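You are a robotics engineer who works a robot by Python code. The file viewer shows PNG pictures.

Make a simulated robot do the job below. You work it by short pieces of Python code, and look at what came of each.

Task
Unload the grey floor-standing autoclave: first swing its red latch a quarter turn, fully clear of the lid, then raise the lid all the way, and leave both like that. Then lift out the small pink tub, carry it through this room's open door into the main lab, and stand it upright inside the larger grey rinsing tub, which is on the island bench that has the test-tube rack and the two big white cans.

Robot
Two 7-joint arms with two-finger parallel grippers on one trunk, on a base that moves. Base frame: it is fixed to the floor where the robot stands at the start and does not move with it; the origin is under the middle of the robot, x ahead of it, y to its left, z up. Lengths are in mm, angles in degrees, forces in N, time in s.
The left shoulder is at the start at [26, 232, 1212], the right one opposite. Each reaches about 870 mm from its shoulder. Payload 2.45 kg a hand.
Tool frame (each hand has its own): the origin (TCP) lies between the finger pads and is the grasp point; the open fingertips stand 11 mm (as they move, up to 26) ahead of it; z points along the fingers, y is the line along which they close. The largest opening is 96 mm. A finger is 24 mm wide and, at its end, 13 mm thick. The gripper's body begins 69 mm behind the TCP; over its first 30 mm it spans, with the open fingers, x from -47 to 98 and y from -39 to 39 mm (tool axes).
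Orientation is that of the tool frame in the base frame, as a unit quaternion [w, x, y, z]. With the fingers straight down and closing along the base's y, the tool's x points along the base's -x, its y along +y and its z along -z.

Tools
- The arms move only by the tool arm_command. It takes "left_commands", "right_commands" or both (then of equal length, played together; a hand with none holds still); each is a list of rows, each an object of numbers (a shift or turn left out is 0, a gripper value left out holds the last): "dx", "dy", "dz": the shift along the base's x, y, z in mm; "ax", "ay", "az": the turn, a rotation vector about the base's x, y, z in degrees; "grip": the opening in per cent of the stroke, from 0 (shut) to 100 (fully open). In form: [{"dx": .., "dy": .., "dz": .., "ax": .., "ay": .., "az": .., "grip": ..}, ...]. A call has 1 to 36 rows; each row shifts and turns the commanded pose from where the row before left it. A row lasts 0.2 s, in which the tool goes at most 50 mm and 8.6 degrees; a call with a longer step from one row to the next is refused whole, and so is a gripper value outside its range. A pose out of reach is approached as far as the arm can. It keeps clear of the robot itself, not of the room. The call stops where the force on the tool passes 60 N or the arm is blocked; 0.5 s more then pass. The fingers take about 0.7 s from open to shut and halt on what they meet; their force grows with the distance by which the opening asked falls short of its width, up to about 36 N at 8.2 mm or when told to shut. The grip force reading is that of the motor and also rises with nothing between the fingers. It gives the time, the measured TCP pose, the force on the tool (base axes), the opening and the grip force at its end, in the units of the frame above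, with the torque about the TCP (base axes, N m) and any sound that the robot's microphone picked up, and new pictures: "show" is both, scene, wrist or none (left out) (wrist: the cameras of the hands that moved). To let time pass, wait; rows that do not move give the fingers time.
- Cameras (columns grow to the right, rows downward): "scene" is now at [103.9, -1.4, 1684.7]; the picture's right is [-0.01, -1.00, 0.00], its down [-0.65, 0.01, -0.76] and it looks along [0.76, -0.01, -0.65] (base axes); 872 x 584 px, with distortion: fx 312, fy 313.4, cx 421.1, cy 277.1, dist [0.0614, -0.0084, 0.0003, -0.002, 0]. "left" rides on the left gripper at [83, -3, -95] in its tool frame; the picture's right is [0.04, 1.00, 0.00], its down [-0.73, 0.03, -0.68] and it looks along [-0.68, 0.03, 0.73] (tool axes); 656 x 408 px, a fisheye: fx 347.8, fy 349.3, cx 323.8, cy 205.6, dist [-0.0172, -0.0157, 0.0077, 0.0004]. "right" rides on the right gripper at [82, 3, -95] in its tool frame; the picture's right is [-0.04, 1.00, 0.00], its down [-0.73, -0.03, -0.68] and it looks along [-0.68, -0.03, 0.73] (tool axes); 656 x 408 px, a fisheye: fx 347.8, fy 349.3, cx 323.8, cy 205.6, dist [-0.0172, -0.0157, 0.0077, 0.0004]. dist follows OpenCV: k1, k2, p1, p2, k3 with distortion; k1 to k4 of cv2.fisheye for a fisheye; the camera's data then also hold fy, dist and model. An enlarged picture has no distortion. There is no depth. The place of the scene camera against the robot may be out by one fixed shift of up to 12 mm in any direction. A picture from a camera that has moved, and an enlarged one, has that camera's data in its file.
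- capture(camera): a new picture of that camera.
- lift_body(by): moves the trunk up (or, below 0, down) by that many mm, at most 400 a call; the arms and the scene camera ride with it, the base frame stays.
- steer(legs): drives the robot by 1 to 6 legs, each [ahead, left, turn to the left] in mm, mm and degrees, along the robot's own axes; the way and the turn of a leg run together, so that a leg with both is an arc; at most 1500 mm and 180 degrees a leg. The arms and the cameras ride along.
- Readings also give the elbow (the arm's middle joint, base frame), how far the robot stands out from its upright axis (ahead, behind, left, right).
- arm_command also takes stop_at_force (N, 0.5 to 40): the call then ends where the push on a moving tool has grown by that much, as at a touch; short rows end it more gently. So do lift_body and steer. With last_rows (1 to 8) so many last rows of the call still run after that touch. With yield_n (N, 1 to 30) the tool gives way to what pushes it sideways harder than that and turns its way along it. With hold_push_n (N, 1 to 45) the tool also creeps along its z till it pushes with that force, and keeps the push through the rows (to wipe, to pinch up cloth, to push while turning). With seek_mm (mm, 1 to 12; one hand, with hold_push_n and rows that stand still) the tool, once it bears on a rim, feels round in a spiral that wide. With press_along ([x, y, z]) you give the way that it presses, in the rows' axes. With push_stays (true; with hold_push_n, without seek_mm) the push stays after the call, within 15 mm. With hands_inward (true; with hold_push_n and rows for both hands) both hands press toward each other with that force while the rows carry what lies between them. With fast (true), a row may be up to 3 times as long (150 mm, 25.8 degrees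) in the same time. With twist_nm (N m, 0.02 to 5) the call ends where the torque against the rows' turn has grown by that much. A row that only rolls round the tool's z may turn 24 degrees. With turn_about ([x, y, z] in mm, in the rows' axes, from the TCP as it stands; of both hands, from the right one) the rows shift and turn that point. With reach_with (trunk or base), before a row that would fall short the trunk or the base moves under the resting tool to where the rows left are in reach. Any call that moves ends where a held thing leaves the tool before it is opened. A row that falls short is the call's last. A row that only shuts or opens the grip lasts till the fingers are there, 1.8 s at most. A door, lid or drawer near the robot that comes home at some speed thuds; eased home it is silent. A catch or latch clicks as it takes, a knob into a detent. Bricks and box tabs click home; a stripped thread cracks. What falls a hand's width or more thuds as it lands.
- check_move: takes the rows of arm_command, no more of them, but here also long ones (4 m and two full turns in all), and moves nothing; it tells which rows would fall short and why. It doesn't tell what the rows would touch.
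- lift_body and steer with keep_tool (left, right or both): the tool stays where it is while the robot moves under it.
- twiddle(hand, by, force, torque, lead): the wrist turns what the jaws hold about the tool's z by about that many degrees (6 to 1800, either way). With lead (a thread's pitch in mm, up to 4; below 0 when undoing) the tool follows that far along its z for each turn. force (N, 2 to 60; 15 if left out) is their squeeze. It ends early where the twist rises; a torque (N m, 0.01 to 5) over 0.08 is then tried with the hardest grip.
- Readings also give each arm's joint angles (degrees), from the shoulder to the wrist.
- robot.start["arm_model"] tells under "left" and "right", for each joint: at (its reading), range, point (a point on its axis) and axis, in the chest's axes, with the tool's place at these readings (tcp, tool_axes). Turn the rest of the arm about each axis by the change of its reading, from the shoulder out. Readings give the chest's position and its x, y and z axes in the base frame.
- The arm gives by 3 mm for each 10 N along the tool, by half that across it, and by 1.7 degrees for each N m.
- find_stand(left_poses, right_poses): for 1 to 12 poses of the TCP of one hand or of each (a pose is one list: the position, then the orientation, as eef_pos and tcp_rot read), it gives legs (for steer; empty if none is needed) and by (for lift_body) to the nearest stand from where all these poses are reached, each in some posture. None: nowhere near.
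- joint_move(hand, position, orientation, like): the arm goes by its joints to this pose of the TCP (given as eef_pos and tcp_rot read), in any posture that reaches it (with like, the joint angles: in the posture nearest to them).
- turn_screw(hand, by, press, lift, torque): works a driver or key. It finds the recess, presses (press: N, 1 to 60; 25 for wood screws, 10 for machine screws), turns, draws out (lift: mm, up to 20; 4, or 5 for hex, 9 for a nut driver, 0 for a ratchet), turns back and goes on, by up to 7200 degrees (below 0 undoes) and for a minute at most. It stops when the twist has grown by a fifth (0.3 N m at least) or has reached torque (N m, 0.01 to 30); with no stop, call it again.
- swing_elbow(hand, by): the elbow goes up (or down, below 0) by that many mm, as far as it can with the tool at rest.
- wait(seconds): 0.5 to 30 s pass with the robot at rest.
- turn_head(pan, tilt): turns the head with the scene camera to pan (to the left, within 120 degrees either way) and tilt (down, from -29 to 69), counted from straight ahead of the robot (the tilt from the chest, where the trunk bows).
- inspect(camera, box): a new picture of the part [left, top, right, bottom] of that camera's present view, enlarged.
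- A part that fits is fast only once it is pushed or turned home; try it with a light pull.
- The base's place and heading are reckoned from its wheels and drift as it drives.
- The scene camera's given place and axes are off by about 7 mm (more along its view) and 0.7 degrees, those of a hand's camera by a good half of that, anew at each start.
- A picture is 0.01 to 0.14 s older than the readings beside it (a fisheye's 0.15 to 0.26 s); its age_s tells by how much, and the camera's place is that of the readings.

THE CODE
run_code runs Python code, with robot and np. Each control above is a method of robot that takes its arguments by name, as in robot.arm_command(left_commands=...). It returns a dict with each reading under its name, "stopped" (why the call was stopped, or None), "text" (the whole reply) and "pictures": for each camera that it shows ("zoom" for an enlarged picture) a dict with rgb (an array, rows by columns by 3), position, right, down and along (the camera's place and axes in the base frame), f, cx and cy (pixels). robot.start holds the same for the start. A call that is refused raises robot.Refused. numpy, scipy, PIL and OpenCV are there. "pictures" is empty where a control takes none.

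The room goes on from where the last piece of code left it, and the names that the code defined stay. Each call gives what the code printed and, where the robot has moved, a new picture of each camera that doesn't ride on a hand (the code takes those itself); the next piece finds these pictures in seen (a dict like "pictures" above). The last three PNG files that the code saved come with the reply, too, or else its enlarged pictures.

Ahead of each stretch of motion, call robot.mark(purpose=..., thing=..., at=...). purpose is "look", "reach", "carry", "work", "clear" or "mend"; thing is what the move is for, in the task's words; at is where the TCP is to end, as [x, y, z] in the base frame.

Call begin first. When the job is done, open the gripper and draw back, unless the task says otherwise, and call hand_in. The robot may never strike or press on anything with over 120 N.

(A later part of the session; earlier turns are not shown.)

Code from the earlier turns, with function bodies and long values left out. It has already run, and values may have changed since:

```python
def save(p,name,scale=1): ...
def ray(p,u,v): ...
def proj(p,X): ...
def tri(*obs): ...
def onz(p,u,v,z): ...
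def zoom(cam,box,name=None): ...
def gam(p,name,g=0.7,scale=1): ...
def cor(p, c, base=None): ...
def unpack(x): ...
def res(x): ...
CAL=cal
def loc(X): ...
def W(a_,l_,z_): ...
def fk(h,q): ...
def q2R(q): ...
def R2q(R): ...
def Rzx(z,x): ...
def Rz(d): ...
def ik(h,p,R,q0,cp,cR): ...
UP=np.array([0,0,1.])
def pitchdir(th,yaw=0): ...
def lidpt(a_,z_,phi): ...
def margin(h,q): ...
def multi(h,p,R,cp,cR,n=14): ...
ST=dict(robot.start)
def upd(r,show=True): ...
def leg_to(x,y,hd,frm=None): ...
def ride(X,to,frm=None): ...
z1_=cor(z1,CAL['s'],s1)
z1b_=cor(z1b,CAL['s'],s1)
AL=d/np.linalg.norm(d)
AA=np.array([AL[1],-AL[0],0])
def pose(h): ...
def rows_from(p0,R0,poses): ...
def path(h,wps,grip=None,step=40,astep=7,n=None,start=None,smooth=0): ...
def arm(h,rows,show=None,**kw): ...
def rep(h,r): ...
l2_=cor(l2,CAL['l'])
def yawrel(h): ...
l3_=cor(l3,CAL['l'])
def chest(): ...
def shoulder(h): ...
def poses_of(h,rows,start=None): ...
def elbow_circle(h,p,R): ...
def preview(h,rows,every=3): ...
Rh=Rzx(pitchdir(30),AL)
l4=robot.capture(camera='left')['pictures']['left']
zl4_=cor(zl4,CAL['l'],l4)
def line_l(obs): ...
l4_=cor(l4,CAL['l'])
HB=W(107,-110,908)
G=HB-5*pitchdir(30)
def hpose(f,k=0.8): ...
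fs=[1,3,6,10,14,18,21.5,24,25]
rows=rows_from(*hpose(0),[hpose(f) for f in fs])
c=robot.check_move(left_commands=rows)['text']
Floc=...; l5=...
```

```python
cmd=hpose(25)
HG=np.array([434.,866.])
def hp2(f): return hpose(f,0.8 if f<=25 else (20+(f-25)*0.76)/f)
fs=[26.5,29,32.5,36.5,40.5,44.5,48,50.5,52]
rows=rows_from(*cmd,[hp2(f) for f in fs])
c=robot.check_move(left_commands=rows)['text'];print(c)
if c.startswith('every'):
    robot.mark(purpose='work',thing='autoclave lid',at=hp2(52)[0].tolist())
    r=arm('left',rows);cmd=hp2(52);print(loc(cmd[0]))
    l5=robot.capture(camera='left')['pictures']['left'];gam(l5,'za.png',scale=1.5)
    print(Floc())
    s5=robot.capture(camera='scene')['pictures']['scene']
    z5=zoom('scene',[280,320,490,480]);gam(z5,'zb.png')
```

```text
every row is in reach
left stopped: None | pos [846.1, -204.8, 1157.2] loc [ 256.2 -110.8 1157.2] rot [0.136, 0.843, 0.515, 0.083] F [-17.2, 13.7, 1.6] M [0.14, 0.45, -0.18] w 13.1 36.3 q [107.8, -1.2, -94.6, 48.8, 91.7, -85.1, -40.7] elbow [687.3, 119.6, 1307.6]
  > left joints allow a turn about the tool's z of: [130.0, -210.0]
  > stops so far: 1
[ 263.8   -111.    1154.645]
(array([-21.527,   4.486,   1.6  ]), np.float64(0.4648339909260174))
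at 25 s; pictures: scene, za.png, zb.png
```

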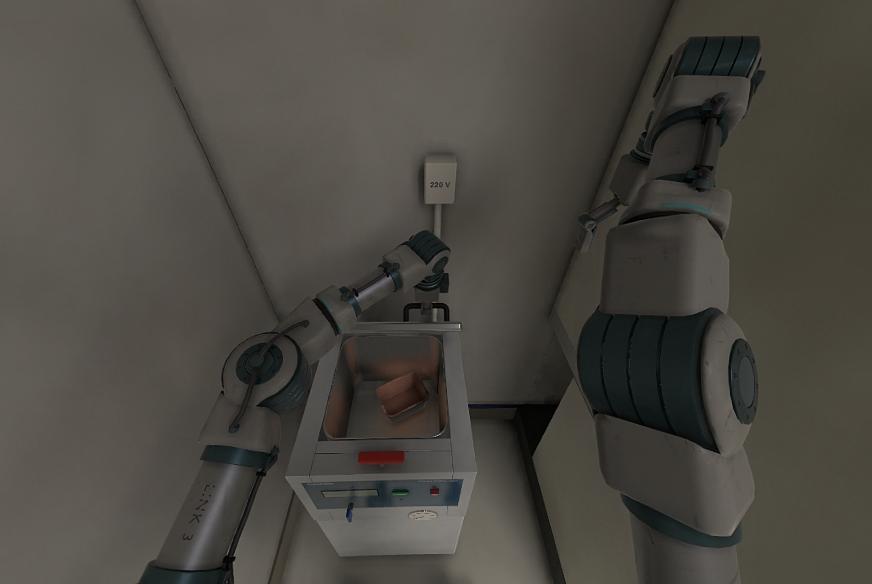

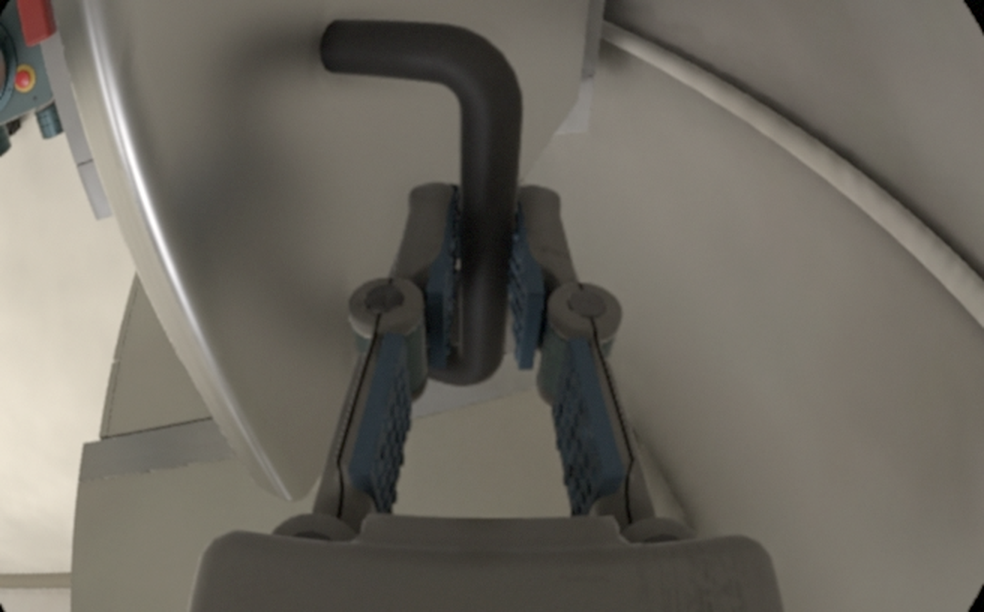

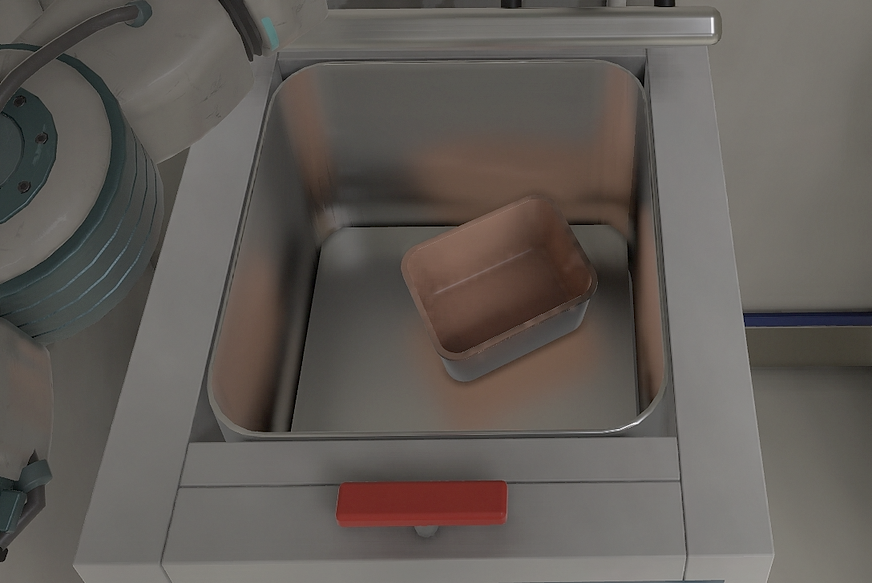

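```python
pm,Rm=pose('left')
robot.mark(purpose='work',thing='autoclave lid',at=pm.tolist())
mid=((cmd[0]+pm)/2,cmd[1])
rows=rows_from(*cmd,[mid,(pm,Rm)])+[{},{},{}]
r=arm('left',rows);print(Floc(),loc(pm))
```

```text
left stopped: None | pos [846.2, -204.9, 1157.3] loc [ 256.3 -110.8 1157.3] rot [0.136, 0.842, 0.515, 0.083] F [-4.9, 5.8, -3.0] M [-0.05, 0.04, -0.02] w 13.1 36.4 q [108.1, -0.5, -94.4, 50.7, 91.4, -85.2, -39.6] elbow [688.8, 125.6, 1309.4]
  > left joints allow a turn about the tool's z of: [130.0, -210.0]
  > stops so far: 1
(array([-6.987,  2.972, -3.   ]), np.float64(0.013197830454576667)) [ 256.163 -110.752 1157.2  ]
at 26 s; pictures: scene
```

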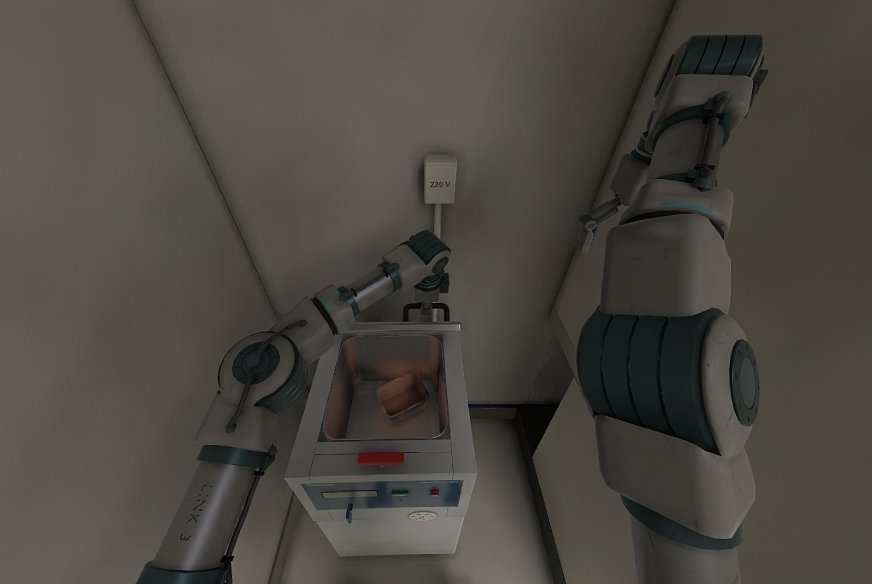

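```python
robot.mark(purpose='clear',thing='lid handle',at=pm.tolist())
r=arm('left',[dict(grip=27),{},{},{}]);print(Floc())
l6=robot.capture(camera='left')['pictures']['left'];gam(l6,'za.png',scale=1.5)
```

```text
left stopped: None | pos [846.0, -204.9, 1156.8] loc [ 256.1 -110.9 1156.8] rot [0.135, 0.843, 0.515, 0.083] F [0.1, -0.5, 0.5] M [-0.01, -0.01, 0.0] w 26.0 0.1 q [108.2, 0.0, -94.3, 51.5, 91.3, -85.3, -39.2] elbow [692.6, 130.7, 1307.4]
  > left joints allow a turn about the tool's z of: [130.0, -210.0]
  > stops so far: 1
(array([ 0.314, -0.401,  0.5  ]), np.float64(-0.013431933004420925))
at 28 s; pictures: scene, za.png
```

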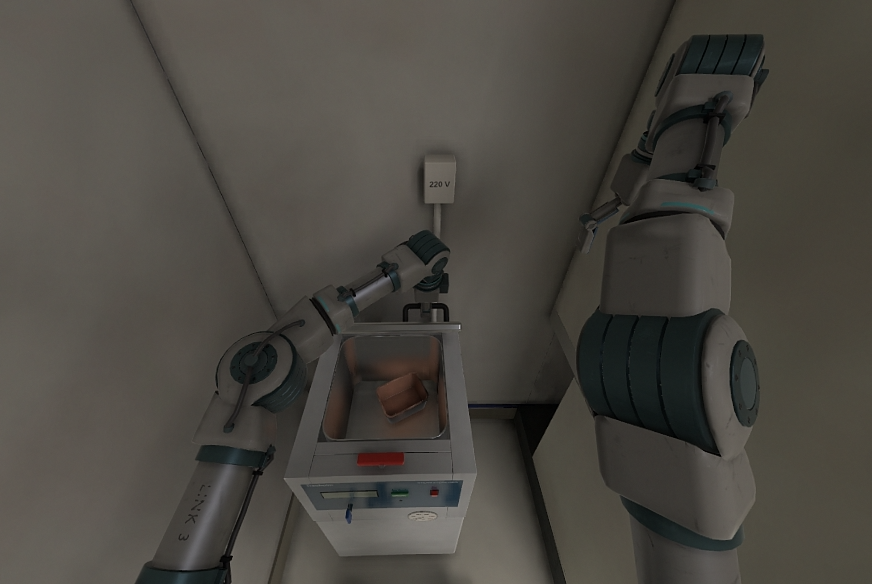

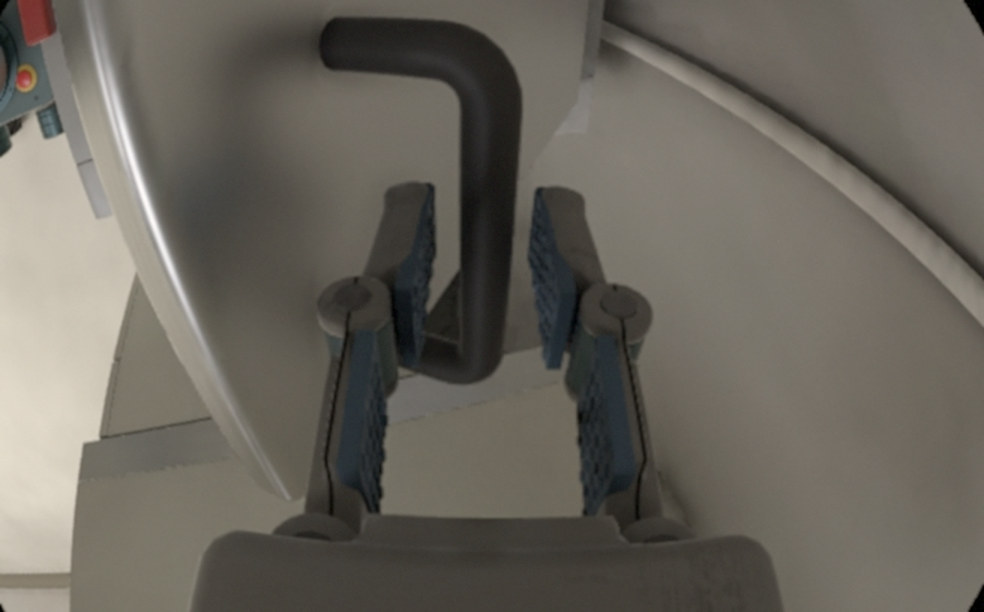

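```python
p0,R0=pose('left')
def Rp(th): return Rzx(pitchdir(th),AL)
LP=-60
def push(f,th=5):
    a_,z_=lidpt(94,843,f);return (W(a_,LP,z_-8)-26*pitchdir(th),Rp(th))
wps=[(p0-R0[:,2]*60,R0),(W(160,-95,1225),Rp(45)),(W(112,-75,1170),Rp(20)),(W(135,LP,1112),Rp(6)),(push(51)[0]-12*AA,Rp(5))]
rows=path('left',wps,grip=0,step=30,smooth=1)
for p,R in poses_of('left',rows): print(loc(p+26*R[:,2]).round(0),loc(p+26*R[:,2]-20*R[:,1]).round(0),loc(p+26*R[:,2]+13*R[:,1]).round(0))
print(lidpt(50,866,51),lidpt(50,843,51),lidpt(106.5,908,51))
preview('left',rows+rows_from(*wps[-1],[push(f) for f in range(55,106,10)]),2)
```

```text
[ 260. -111. 1144.] [ 241. -111. 1138.] [ 273. -111. 1148.]
[ 254. -111. 1164.] [ 235. -111. 1157.] [ 266. -111. 1168.]
[ 243. -110. 1183.] [ 224. -110. 1177.] [ 255. -110. 1187.]
[ 229. -107. 1193.] [ 211. -107. 1184.] [ 241. -107. 1198.]
[ 213. -103. 1197.] [ 196. -103. 1187.] [ 224. -103. 1204.]
[ 196.  -99. 1202.] [ 180.  -99. 1189.] [ 206.  -99. 1210.]
[ 181.  -95. 1202.] [ 166.  -95. 1188.] [ 190.  -95. 1211.]
[ 168.  -90. 1195.] [ 156.  -90. 1179.] [ 176.  -90. 1205.]
[ 157.  -85. 1183.] [ 147.  -85. 1166.] [ 164.  -85. 1194.]
[ 147.  -79. 1170.] [ 138.  -79. 1152.] [ 152.  -79. 1182.]
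[ 143.  -73. 1155.] [ 137.  -73. 1136.] [ 147.  -73. 1167.]
[ 149.  -67. 1134.] [ 145.  -67. 1114.] [ 152.  -67. 1146.]
[ 163.  -62. 1117.] [ 160.  -62. 1097.] [ 164.  -62. 1129.]
[ 178.  -60. 1109.] [ 176.  -60. 1089.] [ 179.  -60. 1122.]
[ 190.  -60. 1108.] [ 188.  -60. 1088.] [ 191.  -60. 1121.]
(np.float64(192.3409698368624), np.float64(1164.424049199477)) (np.float64(174.46661272335206), np.float64(1149.9496802053307)) (np.float64(260.537702312371), np.float64(1146.946758801251))
1 tcp [ 252. -111. 1169.] wr [ 187. -111. 1365.] d 623 elb [ -32.  114. 1313.] l range -91.0 114.0 q [109.  -0. -94.  50.  92. -86. -40.] 0.0
3 tcp [ 235. -110. 1208.] wr [ 170. -110. 1404.] d 619 elb [ -39.  120. 1335.] l range -97.0 120.0 q [112.   1. -92.  53.  94. -90. -39.] 0.0
5 tcp [ 199. -103. 1219.] wr [  91. -103. 1396.] d 546 elb [ -48.  180. 1354.] l range -153.0 180.0 q [116.  11. -94.  80.  84. -84. -21.] 0.0
7 tcp [ 162.  -95. 1221.] wr [  17.  -95. 1368.] d 473 elb [ -59.  214. 1365.] l range -184.0 215.0 q [119.  16. -96. 100.  72. -82.  -5.] 0.0
9 tcp [ 135.  -85. 1196.] wr [ -40.  -85. 1306.] d 405 elb [ -60.  229. 1359.] l range -198.0 233.0 q [ 118.   19. -101.  115.   54.  -85.   11.] 0.0
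11 tcp [ 119.  -73. 1163.] wr [ -77.  -73. 1230.] d 358 elb [ -49.  224. 1338.] l range -200.0 241.0 q [ 115.   18. -109.  125.   34.  -93.   24.] 0.0
13 tcp [ 137.  -62. 1119.] wr [ -69.  -62. 1143.] d 365 elb [ -34.  211. 1302.] l range -199.0 255.0 q [ 109.   15. -120.  124.   14.  -98.   32.] 0.0
15 tcp [ 164.  -60. 1110.] wr [ -42.  -60. 1128.] d 388 elb [ -32.  211. 1294.] l range -197.0 258.0 q [ 108.   15. -122.  119.   10.  -94.   32.] 0.0
17 tcp [ 244.  -60. 1159.] wr [  38.  -60. 1177.] d 449 elb [ -39.  216. 1315.] l range -183.0 250.0 q [ 112.   16. -120.  105.   14.  -79.   27.] 0.0
19 tcp [ 356.  -60. 1197.] wr [ 150.  -60. 1215.] d 550 elb [ -32.  184. 1308.] l range -135.0 208.0 q [ 110.   11. -119.   79.   18.  -59.   20.] 0.0
21 tcp [ 474.  -60. 1195.] wr [ 268.  -60. 1213.] d 661 elb [ -27.   59. 1224.] l range 15.0 61.0 q [  96.  -10. -116.   19.   29.  -27.    0.] 0.1
every row is in reach
at 28 s; pictures: scene
```

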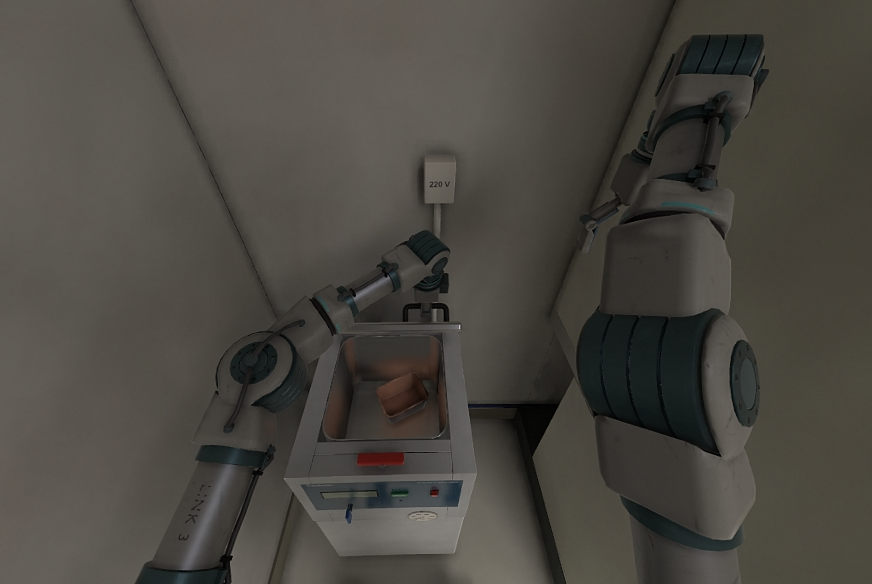

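```python
def go(h,rows,purpose,thing,**kw):
    c=robot.check_move(**{h+'_commands':rows})['text']
    if not c.startswith('every'): raise RuntimeError(c)
    robot.mark(purpose=purpose,thing=thing,at=poses_of(h,rows)[-1][0].tolist())
    return arm(h,rows,**kw)
wps=[(p0-R0[:,2]*70,R0),(W(155,-95,1236),Rp(45)),(W(102,-75,1172),Rp(20)),(W(128,LP,1108),Rp(6)),(push(51)[0]-12*AA,Rp(5))]
rows=path('left',wps,grip=0,step=30,smooth=1)
r=go('left',rows,'reach','underside of the autoclave lid')
if r['stopped'] is None:
    rows=rows_from(*wps[-1],[push(f) for f in np.arange(51,76,2)])
    r=go('left',rows,'work','autoclave lid',stop_at_force=28);print(Floc(),loc(push(75)[0]))
l6=robot.capture(camera='left')['pictures']['left'];gam(l6,'za.png',scale=1.5)
```

```text
left stopped: None | pos [788.2, -119.8, 1109.6] loc [ 166.2  -60.9 1109.6] rot [0.576, 0.628, 0.387, 0.352] F [0.7, -0.1, -0.4] M [0.0, 0.02, 0.01] w 0.0 27.9 q [111.2, 13.1, -125.0, 119.1, 12.6, -93.8, 35.9] elbow [727.2, 207.4, 1313.3]
  > left joints allow a turn about the tool's z of: [230.0, -240.0]
  > stops so far: 1
left stopped: None | pos [902.0, -176.8, 1183.5] loc [ 293.5  -60.6 1183.5] rot [0.577, 0.627, 0.387, 0.353] F [-12.9, 8.8, 1.4] M [-0.06, -0.12, 0.15] w 0.0 27.9 q [114.6, 13.2, -121.9, 94.6, 17.9, -69.2, 26.2] elbow [720.7, 205.2, 1334.2]
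  > left joints allow a turn about the tool's z of: [220.0, -240.0]
  > stops so far: 1
(array([-15.481,   2.048,   1.4  ]), np.float64(-0.1341632616776464)) [ 297.884  -60.    1182.728]
at 39 s; pictures: scene, za.png
```

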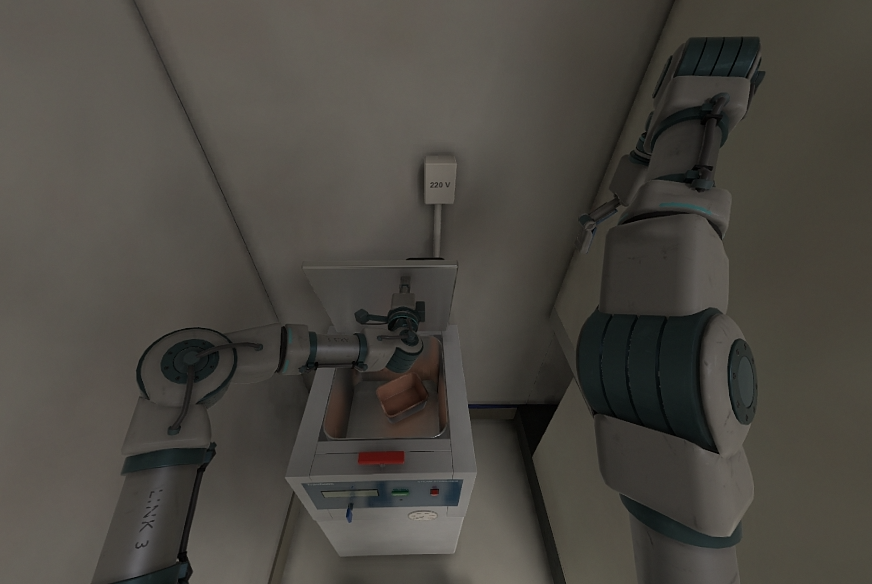

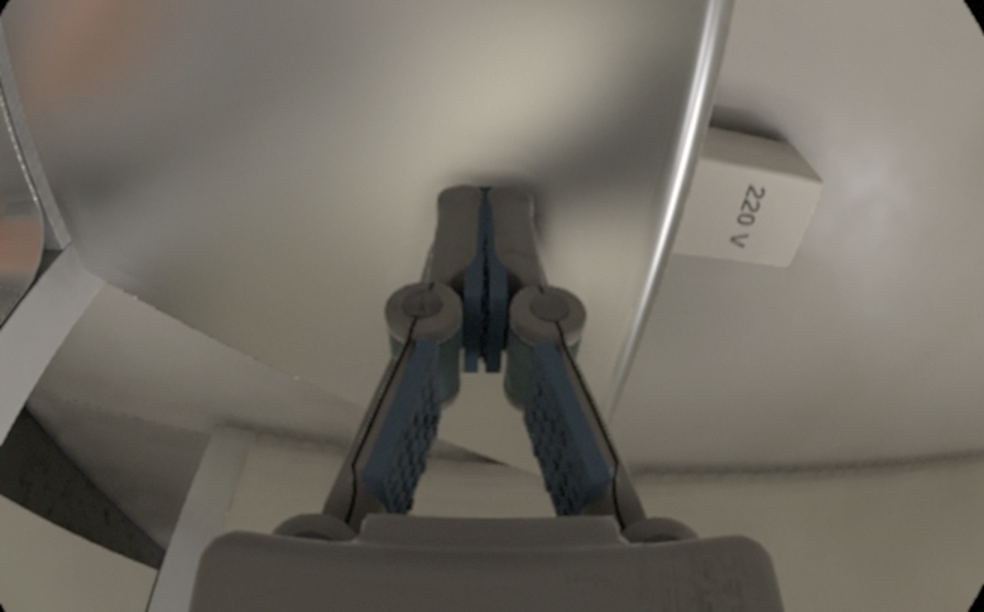

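```python
rows=rows_from(*push(75),[push(f) for f in np.arange(75.8,103.5,0.8)]);print(len(rows))
r=go('left',rows,'work','autoclave lid',stop_at_force=10);print(Floc())
t=loc(pose('left')[0]);print('phi',min(np.arange(70,110,.1),key=lambda f:abs(loc(push(f)[0])[0]-t[0])))
l6=robot.capture(camera='left')['pictures']['left'];gam(l6,'za.png',scale=1.5)
r6=robot.capture(camera='right')['pictures']['right'];gam(r6,'zb.png',scale=1.5)
```

```text
35
left stopped: stopped in row 18 (left hand): the force on the tool changed by as much as was asked; the commanded pose now lies on the row's line, as far along as the tool got | pos [964.7, -208.7, 1201.4] loc [ 363.8  -60.8 1201.4] rot [0.58, 0.624, 0.385, 0.356] F [-6.5, 5.9, 2.0] M [-0.03, -0.12, 0.08] w 0.0 27.8 q [111.4, 9.0, -120.9, 75.9, 19.2, -57.0, 21.3] elbow [716.4, 183.3, 1316.3]
  > left joints allow a turn about the tool's z of: [210.0, -240.0]
  > stops so far: 1
  > stopped in row 18 (left hand): the force on the tool changed by as much as was asked; the commanded pose now lies on the row's line, as far along as the tool got
(array([-8.461,  2.341,  2.   ]), np.float64(-0.12065329448994405))
phi 86.39999999999907
at 44 s; pictures: scene, za.png, zb.png
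```

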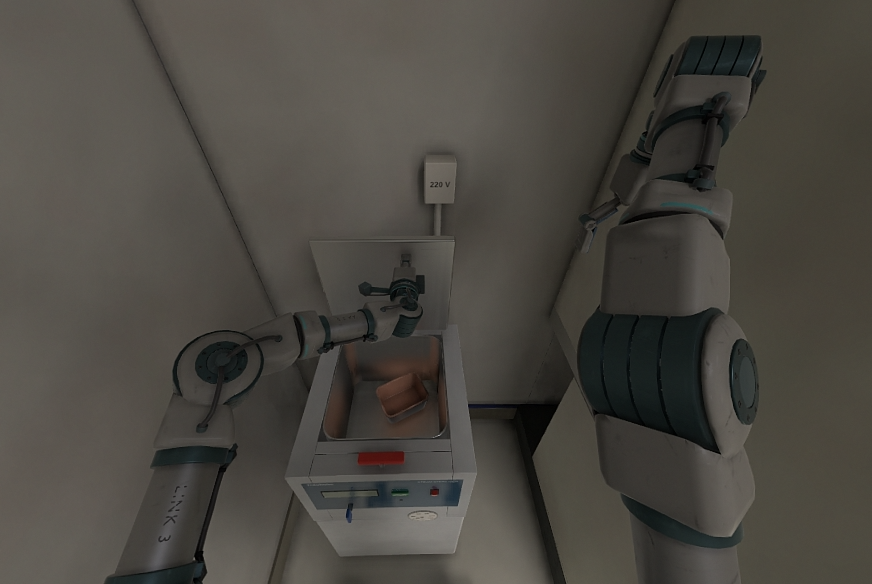

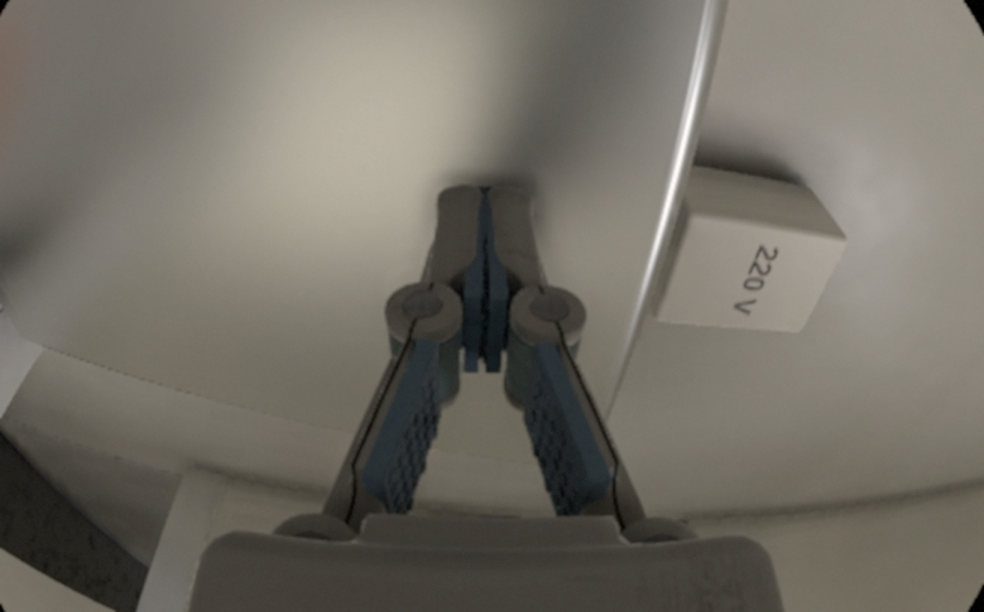

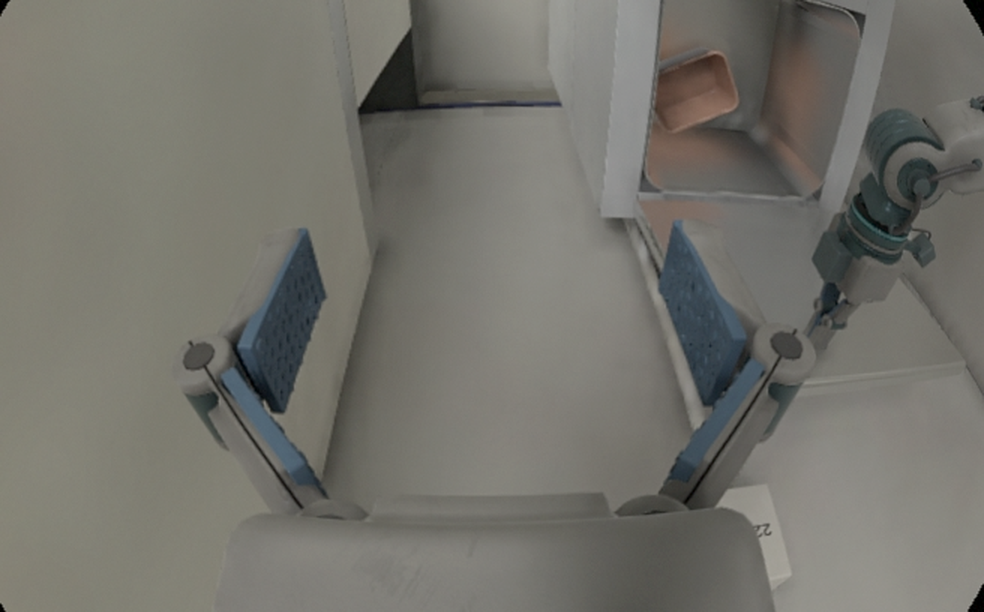

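```python
d=AA*3
r=go('left',[dict(dx=d[0],dy=d[1])]*2+[{},{}],'work','autoclave lid');print(Floc())
s7=robot.capture(camera='scene')['pictures']['scene']
z7=zoom('scene',[345,355,465,435]);gam(z7,'za.png')
r7=robot.capture(camera='right')['pictures']['right']
zr7=zoom('right',[425,20,510,100]);gam(zr7,'zb.png')
z7b=zoom('scene',[280,320,490,480]);gam(z7b,'zc.png')
```

```text
left stopped: None | pos [964.8, -208.7, 1201.5] loc [ 363.9  -60.8 1201.5] rot [0.578, 0.626, 0.385, 0.354] F [-16.8, 10.6, 3.2] M [-0.1, -0.16, 0.19] w 0.0 27.7 q [111.0, 8.8, -120.8, 75.1, 19.3, -56.3, 20.9] elbow [715.3, 180.3, 1313.8]
  > left joints allow a turn about the tool's z of: [210.0, -240.0]
  > stops so far: 1
(array([-19.774,   1.899,   3.2  ]), np.float64(-0.1878909936953301))
at 44 s; pictures: scene, za.png, zb.png, zc.png
```

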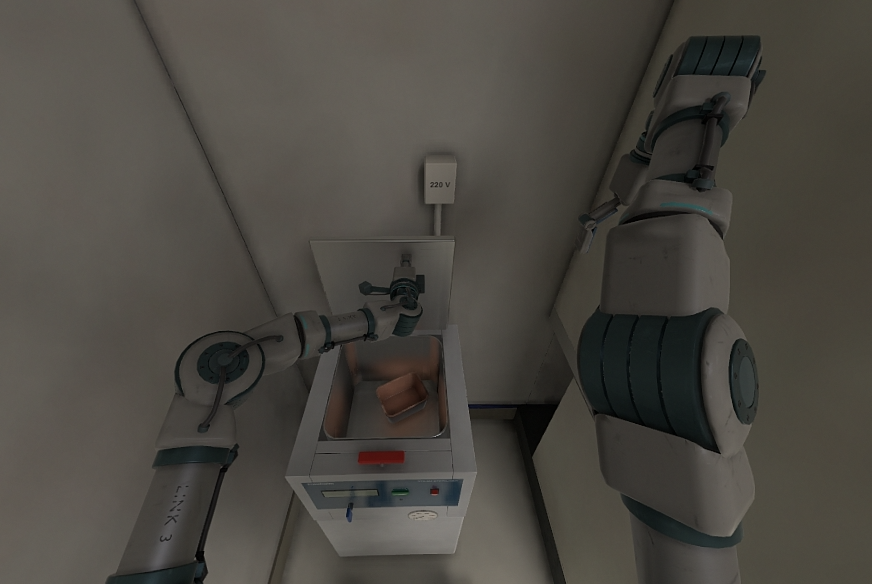

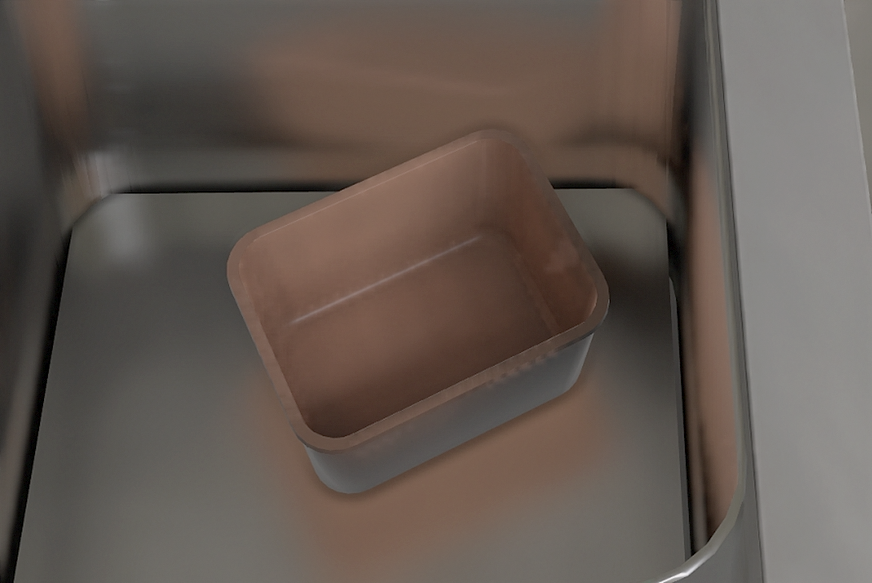

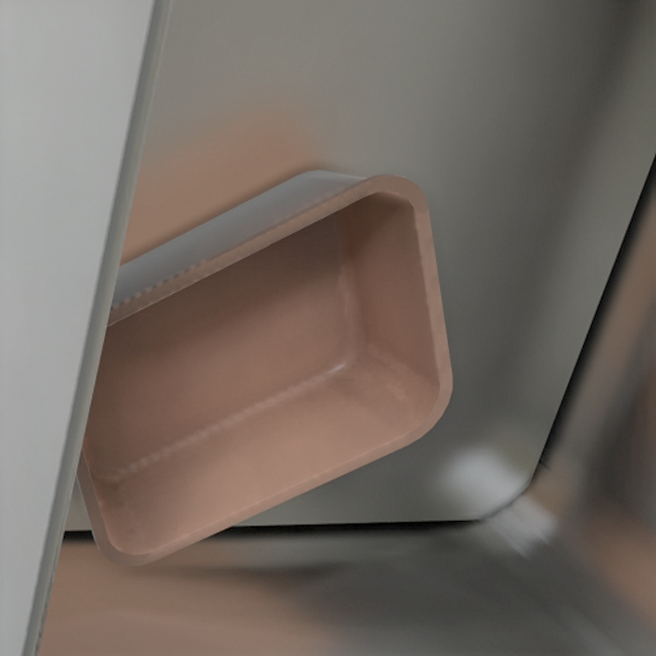

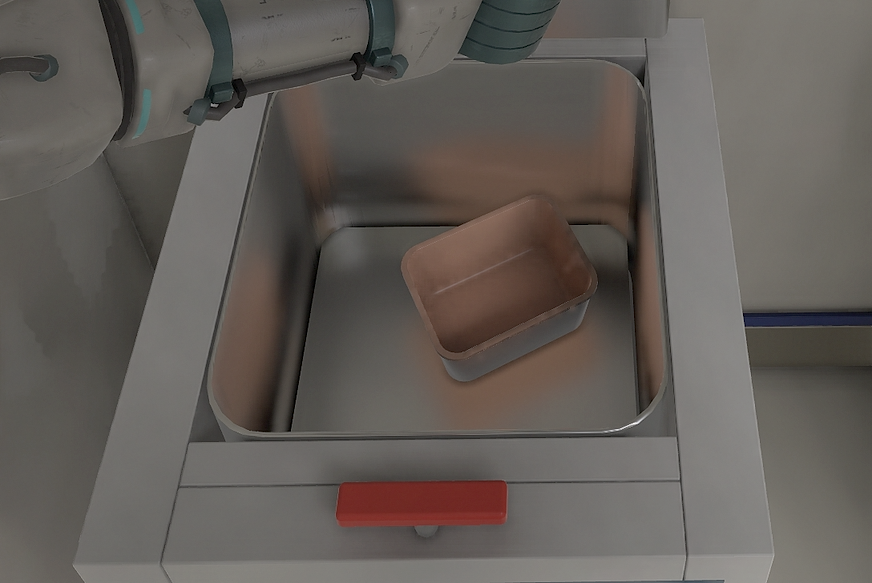

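```python
z7_=cor(z7,CAL['s'],s7);zr7_=cor(zr7,CAL['r'],r7);z7b_=cor(z7b,CAL['s'],s7);r7_=cor(r7,CAL['r'])
for n,u,v in[('NL',(313,446),(408,179)),('FL',(231,252),(445,413)),('FR',(502,131),(118,562)),('fl1',(108,193),(480,520)),('fl2',(72,230),(530,485)),('botNL',(340,492),(325,170))]:
    X,e=tri((z7_,*u),(zr7_,*v));print(n,loc(X),e)
X,e=tri((z7b_,703,19),(r7_,601/1.5,216/1.5));print('bodyBR',loc(X),e)
for z in(690,700,710,720):
    print(z,[loc(onz(z7_,*uv,z))[:2].round(1) for uv in[(228,280),(296,432),(350,449),(595,330),(606,285),(527,148),(470,132),(248,232)]])
print('chamber',[loc(onz(z7b_,*uv,841))[:2].round(1) for uv in[(420,433),(238,240),(657,240),(560,60),(75,566),(773,554)]])
```

```text
NL [234.044  16.756 642.016] [0.4, 0.4]
FL [331.805  64.585 646.848] [1.0, 1.0]
FR [403.357 -70.574 640.049] [0.1, 0.1]
fl1 [419.083 148.89  560.343] [0.5, 0.5]
fl2 [398.42  166.416 561.346] [2.8, 2.8]
botNL [245.492   9.092 572.201] [0.4, 0.4]
bodyBR [ 469.343 -227.182  832.894] [0.5, 0.5]
690 [array([290.7,  57.5]), array([216.3,  19.6]), array([208.2,  -5.1]), array([ 263.7, -115.8]), array([ 286.3, -121.5]), array([360.5, -84.2]), array([369.9, -55.7]), array([315.7,  50.4])]
700 [array([284.9,  56. ]), array([211.2,  18.5]), array([203.3,  -6. ]), array([ 258.2, -115.5]), array([ 280.6, -121.2]), array([354. , -84.3]), array([363.3, -56. ]), array([309.7,  49. ])]
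710 [array([279.1,  54.5]), array([206.2,  17.4]), array([198.3,  -6.8]), array([ 252.7, -115.3]), array([ 274.8, -120.9]), array([347.5, -84.4]), array([356.8, -56.4]), array([303.6,  47.5])]
720 [array([273.3,  53. ]), array([201.2,  16.2]), array([193.4,  -7.7]), array([ 247.2, -115.1]), array([ 269.1, -120.6]), array([341. , -84.4]), array([350.2, -56.8]), array([297.6,  46.1])]
chamber [array([80.2,  9.7]), array([232.1, 168.7]), array([ 228.8, -166.7]), array([413.2, -89.7]), array([ -1.5, 225.8]), array([   1.2, -227. ])]
at 44 s; pictures: none, as the robot has not moved
```

```python
ZR=648
pts=[onz(z7_,*uv,ZR) for uv in[(228,280),(296,432),(350,449),(595,330),(606,285),(527,148),(470,132),(248,232)]]
print([loc(p).round(1) for p in pts])
u=(pts[2]-pts[3])+(pts[7]-pts[6]);u/=np.linalg.norm(u);n=np.array([u[1],-u[0],0]);print(u,n)
print([(round(p@u,1),round(p@n,1)) for p in pts])
uc=np.mean([pts[i]@u for i in(0,1,4,5)]);nn=np.mean([pts[i]@n for i in(2,3)])+5
GT=u*uc+n*nn+UP*(ZR-8);Rt=Rzx(-UP,u);print(GT,loc(GT))
print(robot.find_stand(left_poses=[[*GT,*R2q(Rt)],[*(GT+[0,0,330]),*R2q(Rt)]])['text'])
p0,R0=pose('left')
print(robot.check_move(left_commands=rows_from(p0,R0,[(W(250,-60,1150),Rp(30)),(GT+[0,0,300],Rt),(GT,Rt)]))['text'])
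print(loc(shoulder('left')),ST['trunk travel left (down, up)'],ST['chest position'])
```

```text
[array([315. ,  63.9, 648. ]), array([237.5,  24.3, 648. ]), array([229.1,  -1.4, 648. ]), array([ 286.9, -116.8,  648. ]), array([ 310.5, -122.7,  648. ]), array([387.8, -83.8, 648. ]), array([397.6, -54.1, 648. ]), array([341.1,  56.4, 648. ])]
[-0.001  1.     0.   ] [1.    0.001 0.   ]
[(np.float64(-76.7), np.float64(977.1)), (np.float64(-77.0), np.float64(890.1)), (np.float64(-96.2), np.float64(871.0)), (np.float64(-225.2), np.float64(870.5)), (np.float64(-241.2), np.float64(888.8)), (np.float64(-241.4), np.float64(975.4)), (np.float64(-219.3), np.float64(997.6)), (np.float64(-95.2), np.float64(997.1))]
[ 875.996 -157.863  640.   ] [261.718 -55.381 640.   ]
legs: [[0.0, 0.0, -30.0]]
by: -200.0
left hand would fall short: row 2, 3 (row 2: the arm is stretched; short by 5.0 mm and 1.0 degrees; the last pose is in reach with the trunk moved by -300.0 mm; with reach_with the robot looks for a place from which the rows are in reach)
[-366.752  147.843 1213.686] [-380.0, 186.0] [289.1, 105.4, 1212.9]
at 44 s; pictures: scene
```

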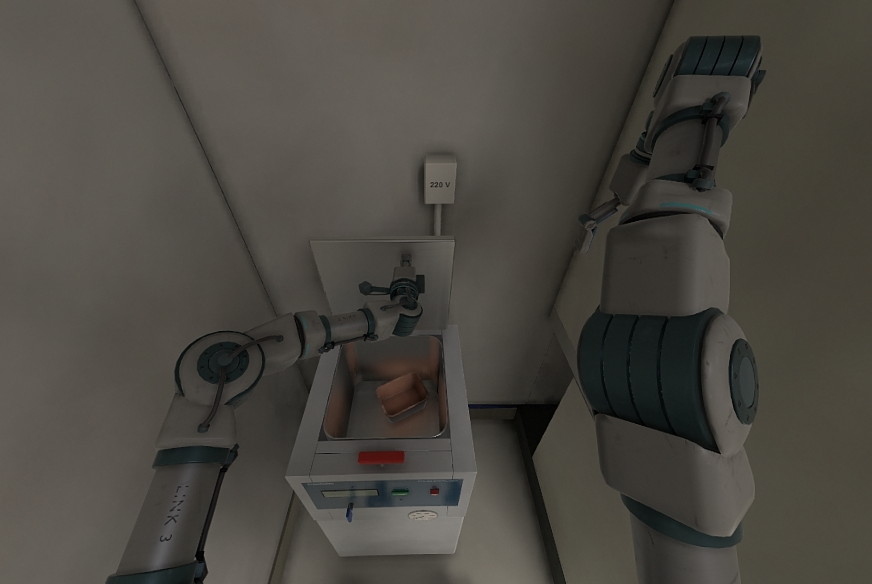

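```python
p0,R0=pose('left')
PRE=W(235,-55,960)
rl=path('left',[(W(290,-60,1185),Rp(12)),(PRE,Rt)],grip=45,n=17,smooth=1)
Rr1=Rzx(pitchdir(70),-AA)
rr=path('right',[(W(255,-400,1240),Rzx(pitchdir(72),-AA)),(W(305,-400,1030),Rr1)],grip=20,n=17,smooth=2)
preview('left',rl);preview('right',rr)
print(robot.check_move(left_commands=rl,right_commands=rr)['text'])
```

```text
1 tcp [ 348.  -61. 1198.] wr [ 143.  -60. 1219.] d 550 elb [ -40.  181. 1318.] l range -133.0 208.0 q [ 112.   10. -121.   78.   21.  -58.   21.] 0.0
4 tcp [ 286.  -60. 1168.] wr [  89.  -64. 1231.] d 503 elb [ -50.  201. 1338.] l range -161.0 230.0 q [ 115.   13. -119.   92.   34.  -65.   18.] 0.0
7 tcp [ 273.  -58. 1117.] wr [ 106.  -73. 1236.] d 522 elb [ -44.  194. 1323.] l range -154.0 215.0 q [ 112.   12. -115.   87.   54.  -64.   10.] 0.0
10 tcp [ 261.  -57. 1065.] wr [ 139.  -74. 1231.] d 552 elb [ -34.  185. 1295.] l range -137.0 198.0 q [ 107.   11. -111.   78.   72.  -67.   -0.] 0.0
13 tcp [ 248.  -56. 1013.] wr [ 183.  -68. 1209.] d 591 elb [ -25.  167. 1256.] l range -105.0 174.0 q [ 100.    8. -107.   64.   87.  -73.  -10.] 0.0
16 tcp [237. -55. 968.] wr [ 230.  -57. 1174.] d 632 elb [ -23.  133. 1214.] l range -54.0 136.0 q [  92.    2. -102.   46.   98.  -81.  -21.] 0.0
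17 tcp [235. -55. 960.] wr [ 235.  -55. 1167.] d 637 elb [ -23.  127. 1207.] l range -45.0 129.0 q [  91.    1. -102.   43.   99.  -82.  -22.] 0.0
every row is in reach
1 tcp [ 122. -397. 1413.] wr [ 119. -397. 1619.] d 636 elb [-139. -282. 1472.] l range -451.0 -266.0 q [ 143.  -10.  124.   43. -140. -113.  -28.] 0.0
4 tcp [ 168. -398. 1352.] wr [ 143. -398. 1557.] d 618 elb [-127. -262. 1458.] l range -478.0 -241.0 q [ 140.  -13.  126.   53. -136.  -98.  -30.] 0.0
7 tcp [ 222. -399. 1282.] wr [ 173. -399. 1483.] d 606 elb [-106. -254. 1433.] l range -492.0 -228.0 q [ 135.  -14.  128.   58. -130.  -83.  -31.] 0.0
10 tcp [ 263. -400. 1205.] wr [ 198. -400. 1401.] d 598 elb [ -84. -252. 1403.] l range -501.0 -220.0 q [ 129.  -15.  131.   62. -125.  -70.  -34.] 0.0
13 tcp [ 284. -400. 1119.] wr [ 216. -400. 1314.] d 595 elb [ -62. -253. 1366.] l range -505.0 -216.0 q [ 121.  -14.  133.   63. -121.  -61.  -36.] 0.0
16 tcp [ 301. -400. 1045.] wr [ 231. -400. 1239.] d 602 elb [ -43. -262. 1325.] l range -498.0 -223.0 q [ 114.  -12.  135.   60. -119.  -54.  -37.] 0.0
17 tcp [ 305. -400. 1030.] wr [ 234. -400. 1224.] d 605 elb [ -39. -265. 1315.] l range -495.0 -226.0 q [ 112.  -12.  135.   59. -118.  -53.  -37.] 0.0
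every row is in reach
every row is in reach
at 44 s; pictures: scene
```

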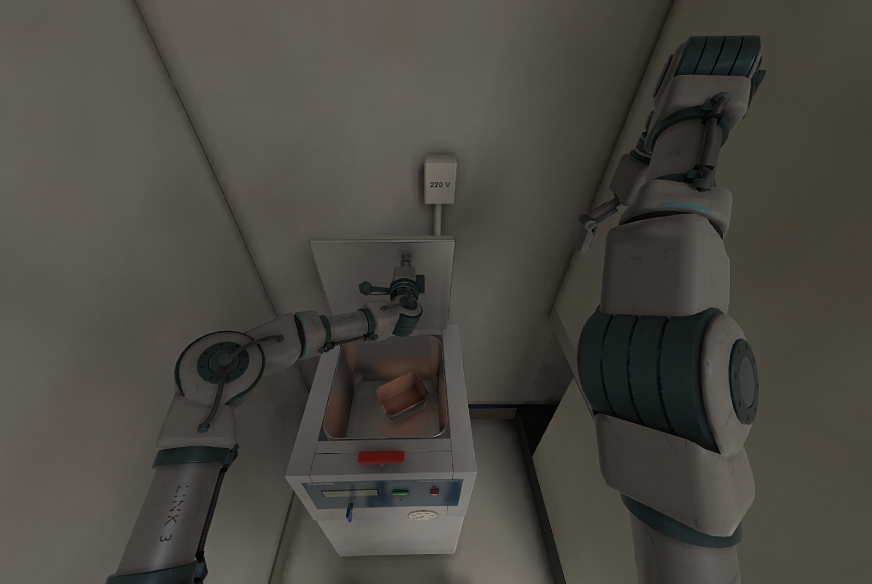

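```python
robot.mark(purpose='reach',thing='small pink tub',at=PRE.tolist())
r=robot.arm_command(left_commands=rl,right_commands=rr);upd(r,False);rep('left',r);rep('right',r)
print(loc(r['left_elbow']),loc(r['right_elbow']))
if r['stopped'] is None:
    robot.mark(purpose='clear',thing='right arm, tucked in for the turn and the door',at=r['right_eef_pos'])
    r=robot.swing_elbow(hand='right',by=-250);upd(r,False);rep('right',r);print(loc(r['right_elbow']))
l8=robot.capture(camera='left')['pictures']['left'];gam(l8,'za.png',scale=1.5)
```

```text
left stopped: None | pos [862.2, -150.9, 956.7] loc [246.3 -55.4 956.7] rot [-0.002, 0.707, 0.707, -0.002] F [-0.6, 0.2, -0.3] M [0.0, 0.04, 0.01] w 43.9 0.0 q [92.1, 1.2, -103.2, 42.5, 100.4, -81.5, -23.0] elbow [708.8, 128.9, 1208.9]
  > left joints allow a turn about the tool's z of: [140.0, -200.0]
  > right joints allow a turn about the tool's z of: [210.0, -140.0]
  > stops so far: 1
right stopped: None | pos [761.9, -486.6, 1029.9] loc [ 307.9 -400.3 1029.9] rot [0.167, 0.23, 0.958, -0.04] F [-0.8, -0.2, 0.3] M [0.04, 0.03, -0.01] w 19.2 0.1 q [112.9, -14.2, 132.6, 62.3, -114.4, -54.2, -39.1] elbow [518.5, -199.9, 1315.5]
  > left joints allow a turn about the tool's z of: [140.0, -200.0]
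  > right joints allow a turn about the tool's z of: [210.0, -140.0]
  > stops so far: 1
[ -16.703  125.365 1208.9  ] [ -38.545 -253.906 1315.5  ]
right stopped: None | pos [761.9, -486.9, 1029.8] loc [ 308.  -400.5 1029.8] rot [0.166, 0.229, 0.958, -0.04] F [-0.3, 0.5, 0.3] M [0.02, 0.0, 0.0] w 19.2 0.0 q [64.5, -0.5, 17.5, 62.1, -12.8, -103.3, -15.3] elbow [486.9, -260.2, 1083.7]
  > right hand out of reach, approached as far as the arm can: row 1
  > stops so far: 1
[ -39.605 -321.976 1083.7  ]
at 52 s; pictures: scene, za.png
```

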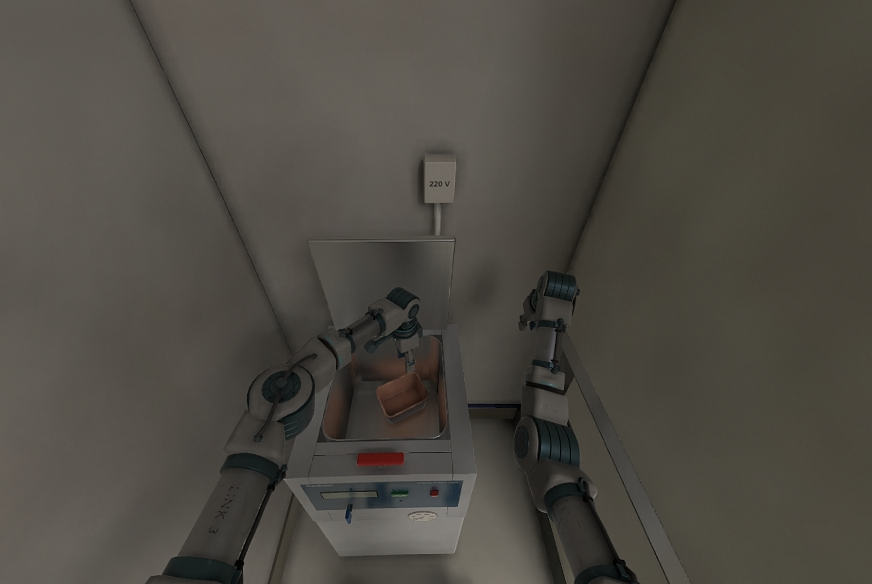

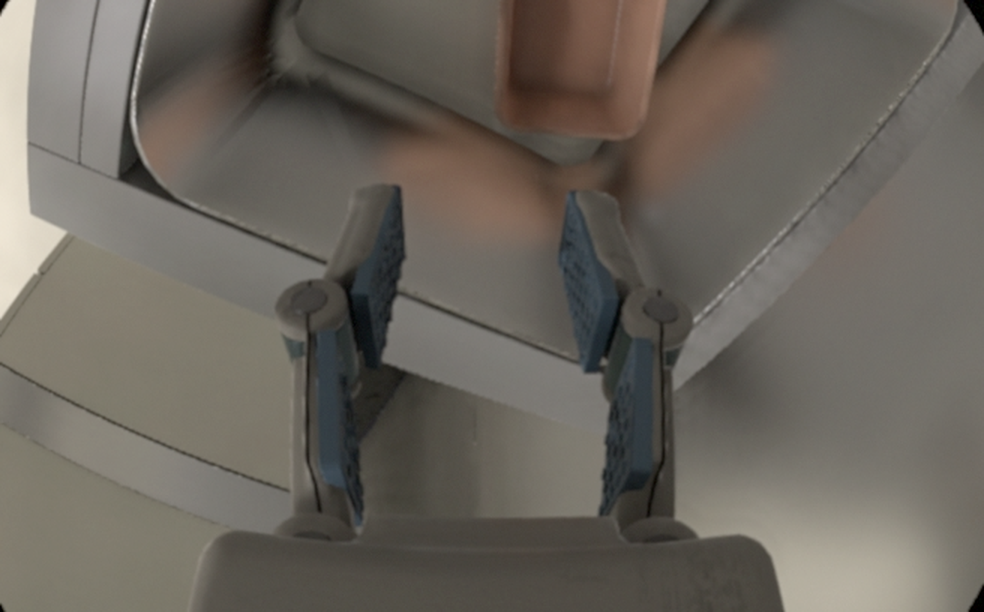

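```python
Rr2=Rzx(-UP,-AA)
rr=path('right',[(W(-100,-330,700),Rr2)],step=45)
preview('right',rr,2)
s8=seen['scene'];s8_=cor(s8,CAL['s']);l8_=cor(l8,CAL['l'])
def line_a(obs):
    A=[];b=[]
    for p,u,v in obs:
        o,d=ray(p,u,v);o2=loc(o)[[1,2]];d2=np.array([d@AL,d[2]]);d2/=np.linalg.norm(d2);n=np.array([-d2[1],d2[0]]);A.append(n);b.append(n@o2)
    x=np.linalg.lstsq(np.array(A),np.array(b),rcond=None)[0];return x,np.array(A)@x-b
print('rail top',line_a([(s8_,690,580),(l8_,150/1.5,495/1.5),(r7_,352/1.5,150/1.5)]))
print('rail bot',line_a([(s8_,672,580),(l8_,150/1.5,443/1.5),(r7_,364/1.5,150/1.5)]))
```

```text
1 tcp [ 296. -399. 1020.] wr [ 229. -398. 1216.] d 592 elb [ -44. -321. 1071.] l range -508.0 -213.0 q [  62.   -1.   17.   64.  -13. -104.  -15.] 0.0
3 tcp [ 238. -388.  973.] wr [ 180. -388. 1171.] d 544 elb [ -81. -304. 1009.] l range -544.0 -168.0 q [  50.   -4.   17.   80.  -13. -110.  -17.] 0.0
5 tcp [ 171. -377.  919.] wr [ 124. -377. 1120.] d 494 elb [-132. -287.  955.] l range -569.0 -131.0 q [  38.   -7.   17.   94.  -14. -114.  -19.] 0.0
7 tcp [ 104. -365.  865.] wr [  69. -365. 1068.] d 453 elb [-193. -271.  914.] l range -584.0 -104.0 q [  26.   -9.   16.  104.  -14. -115.  -20.] 0.0
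9 tcp [  37. -354.  811.] wr [  13. -354. 1016.] d 422 elb [-261. -254.  889.] l range -592.0 -84.0 q [  13.  -12.   16.  112.  -14. -113.  -20.] 0.0
11 tcp [ -30. -342.  757.] wr [ -42. -342.  963.] d 403 elb [-331. -239.  879.] l range -594.0 -70.0 q [   1.  -15.   15.  116.  -14. -107.  -21.] 0.0
13 tcp [ -88. -332.  709.] wr [ -90. -332.  916.] d 400 elb [-389. -227.  882.] l range -590.0 -63.0 q [  -9.  -17.   15.  116.  -13. -101.  -21.] 0.0
14 tcp [-100. -330.  700.] wr [-100. -330.  907.] d 401 elb [-400. -225.  884.] l range -588.0 -62.0 q [-11. -17.  15. 116. -13. -99. -21.] 0.0
every row is in reach
rail top (array([-599.005,  846.23 ]), array([ 1.817, -0.548, -1.444]))
rail bot (array([-600.306,  781.435]), array([ 3.436, -1.069, -2.66 ]))
at 52 s; pictures: scene
```

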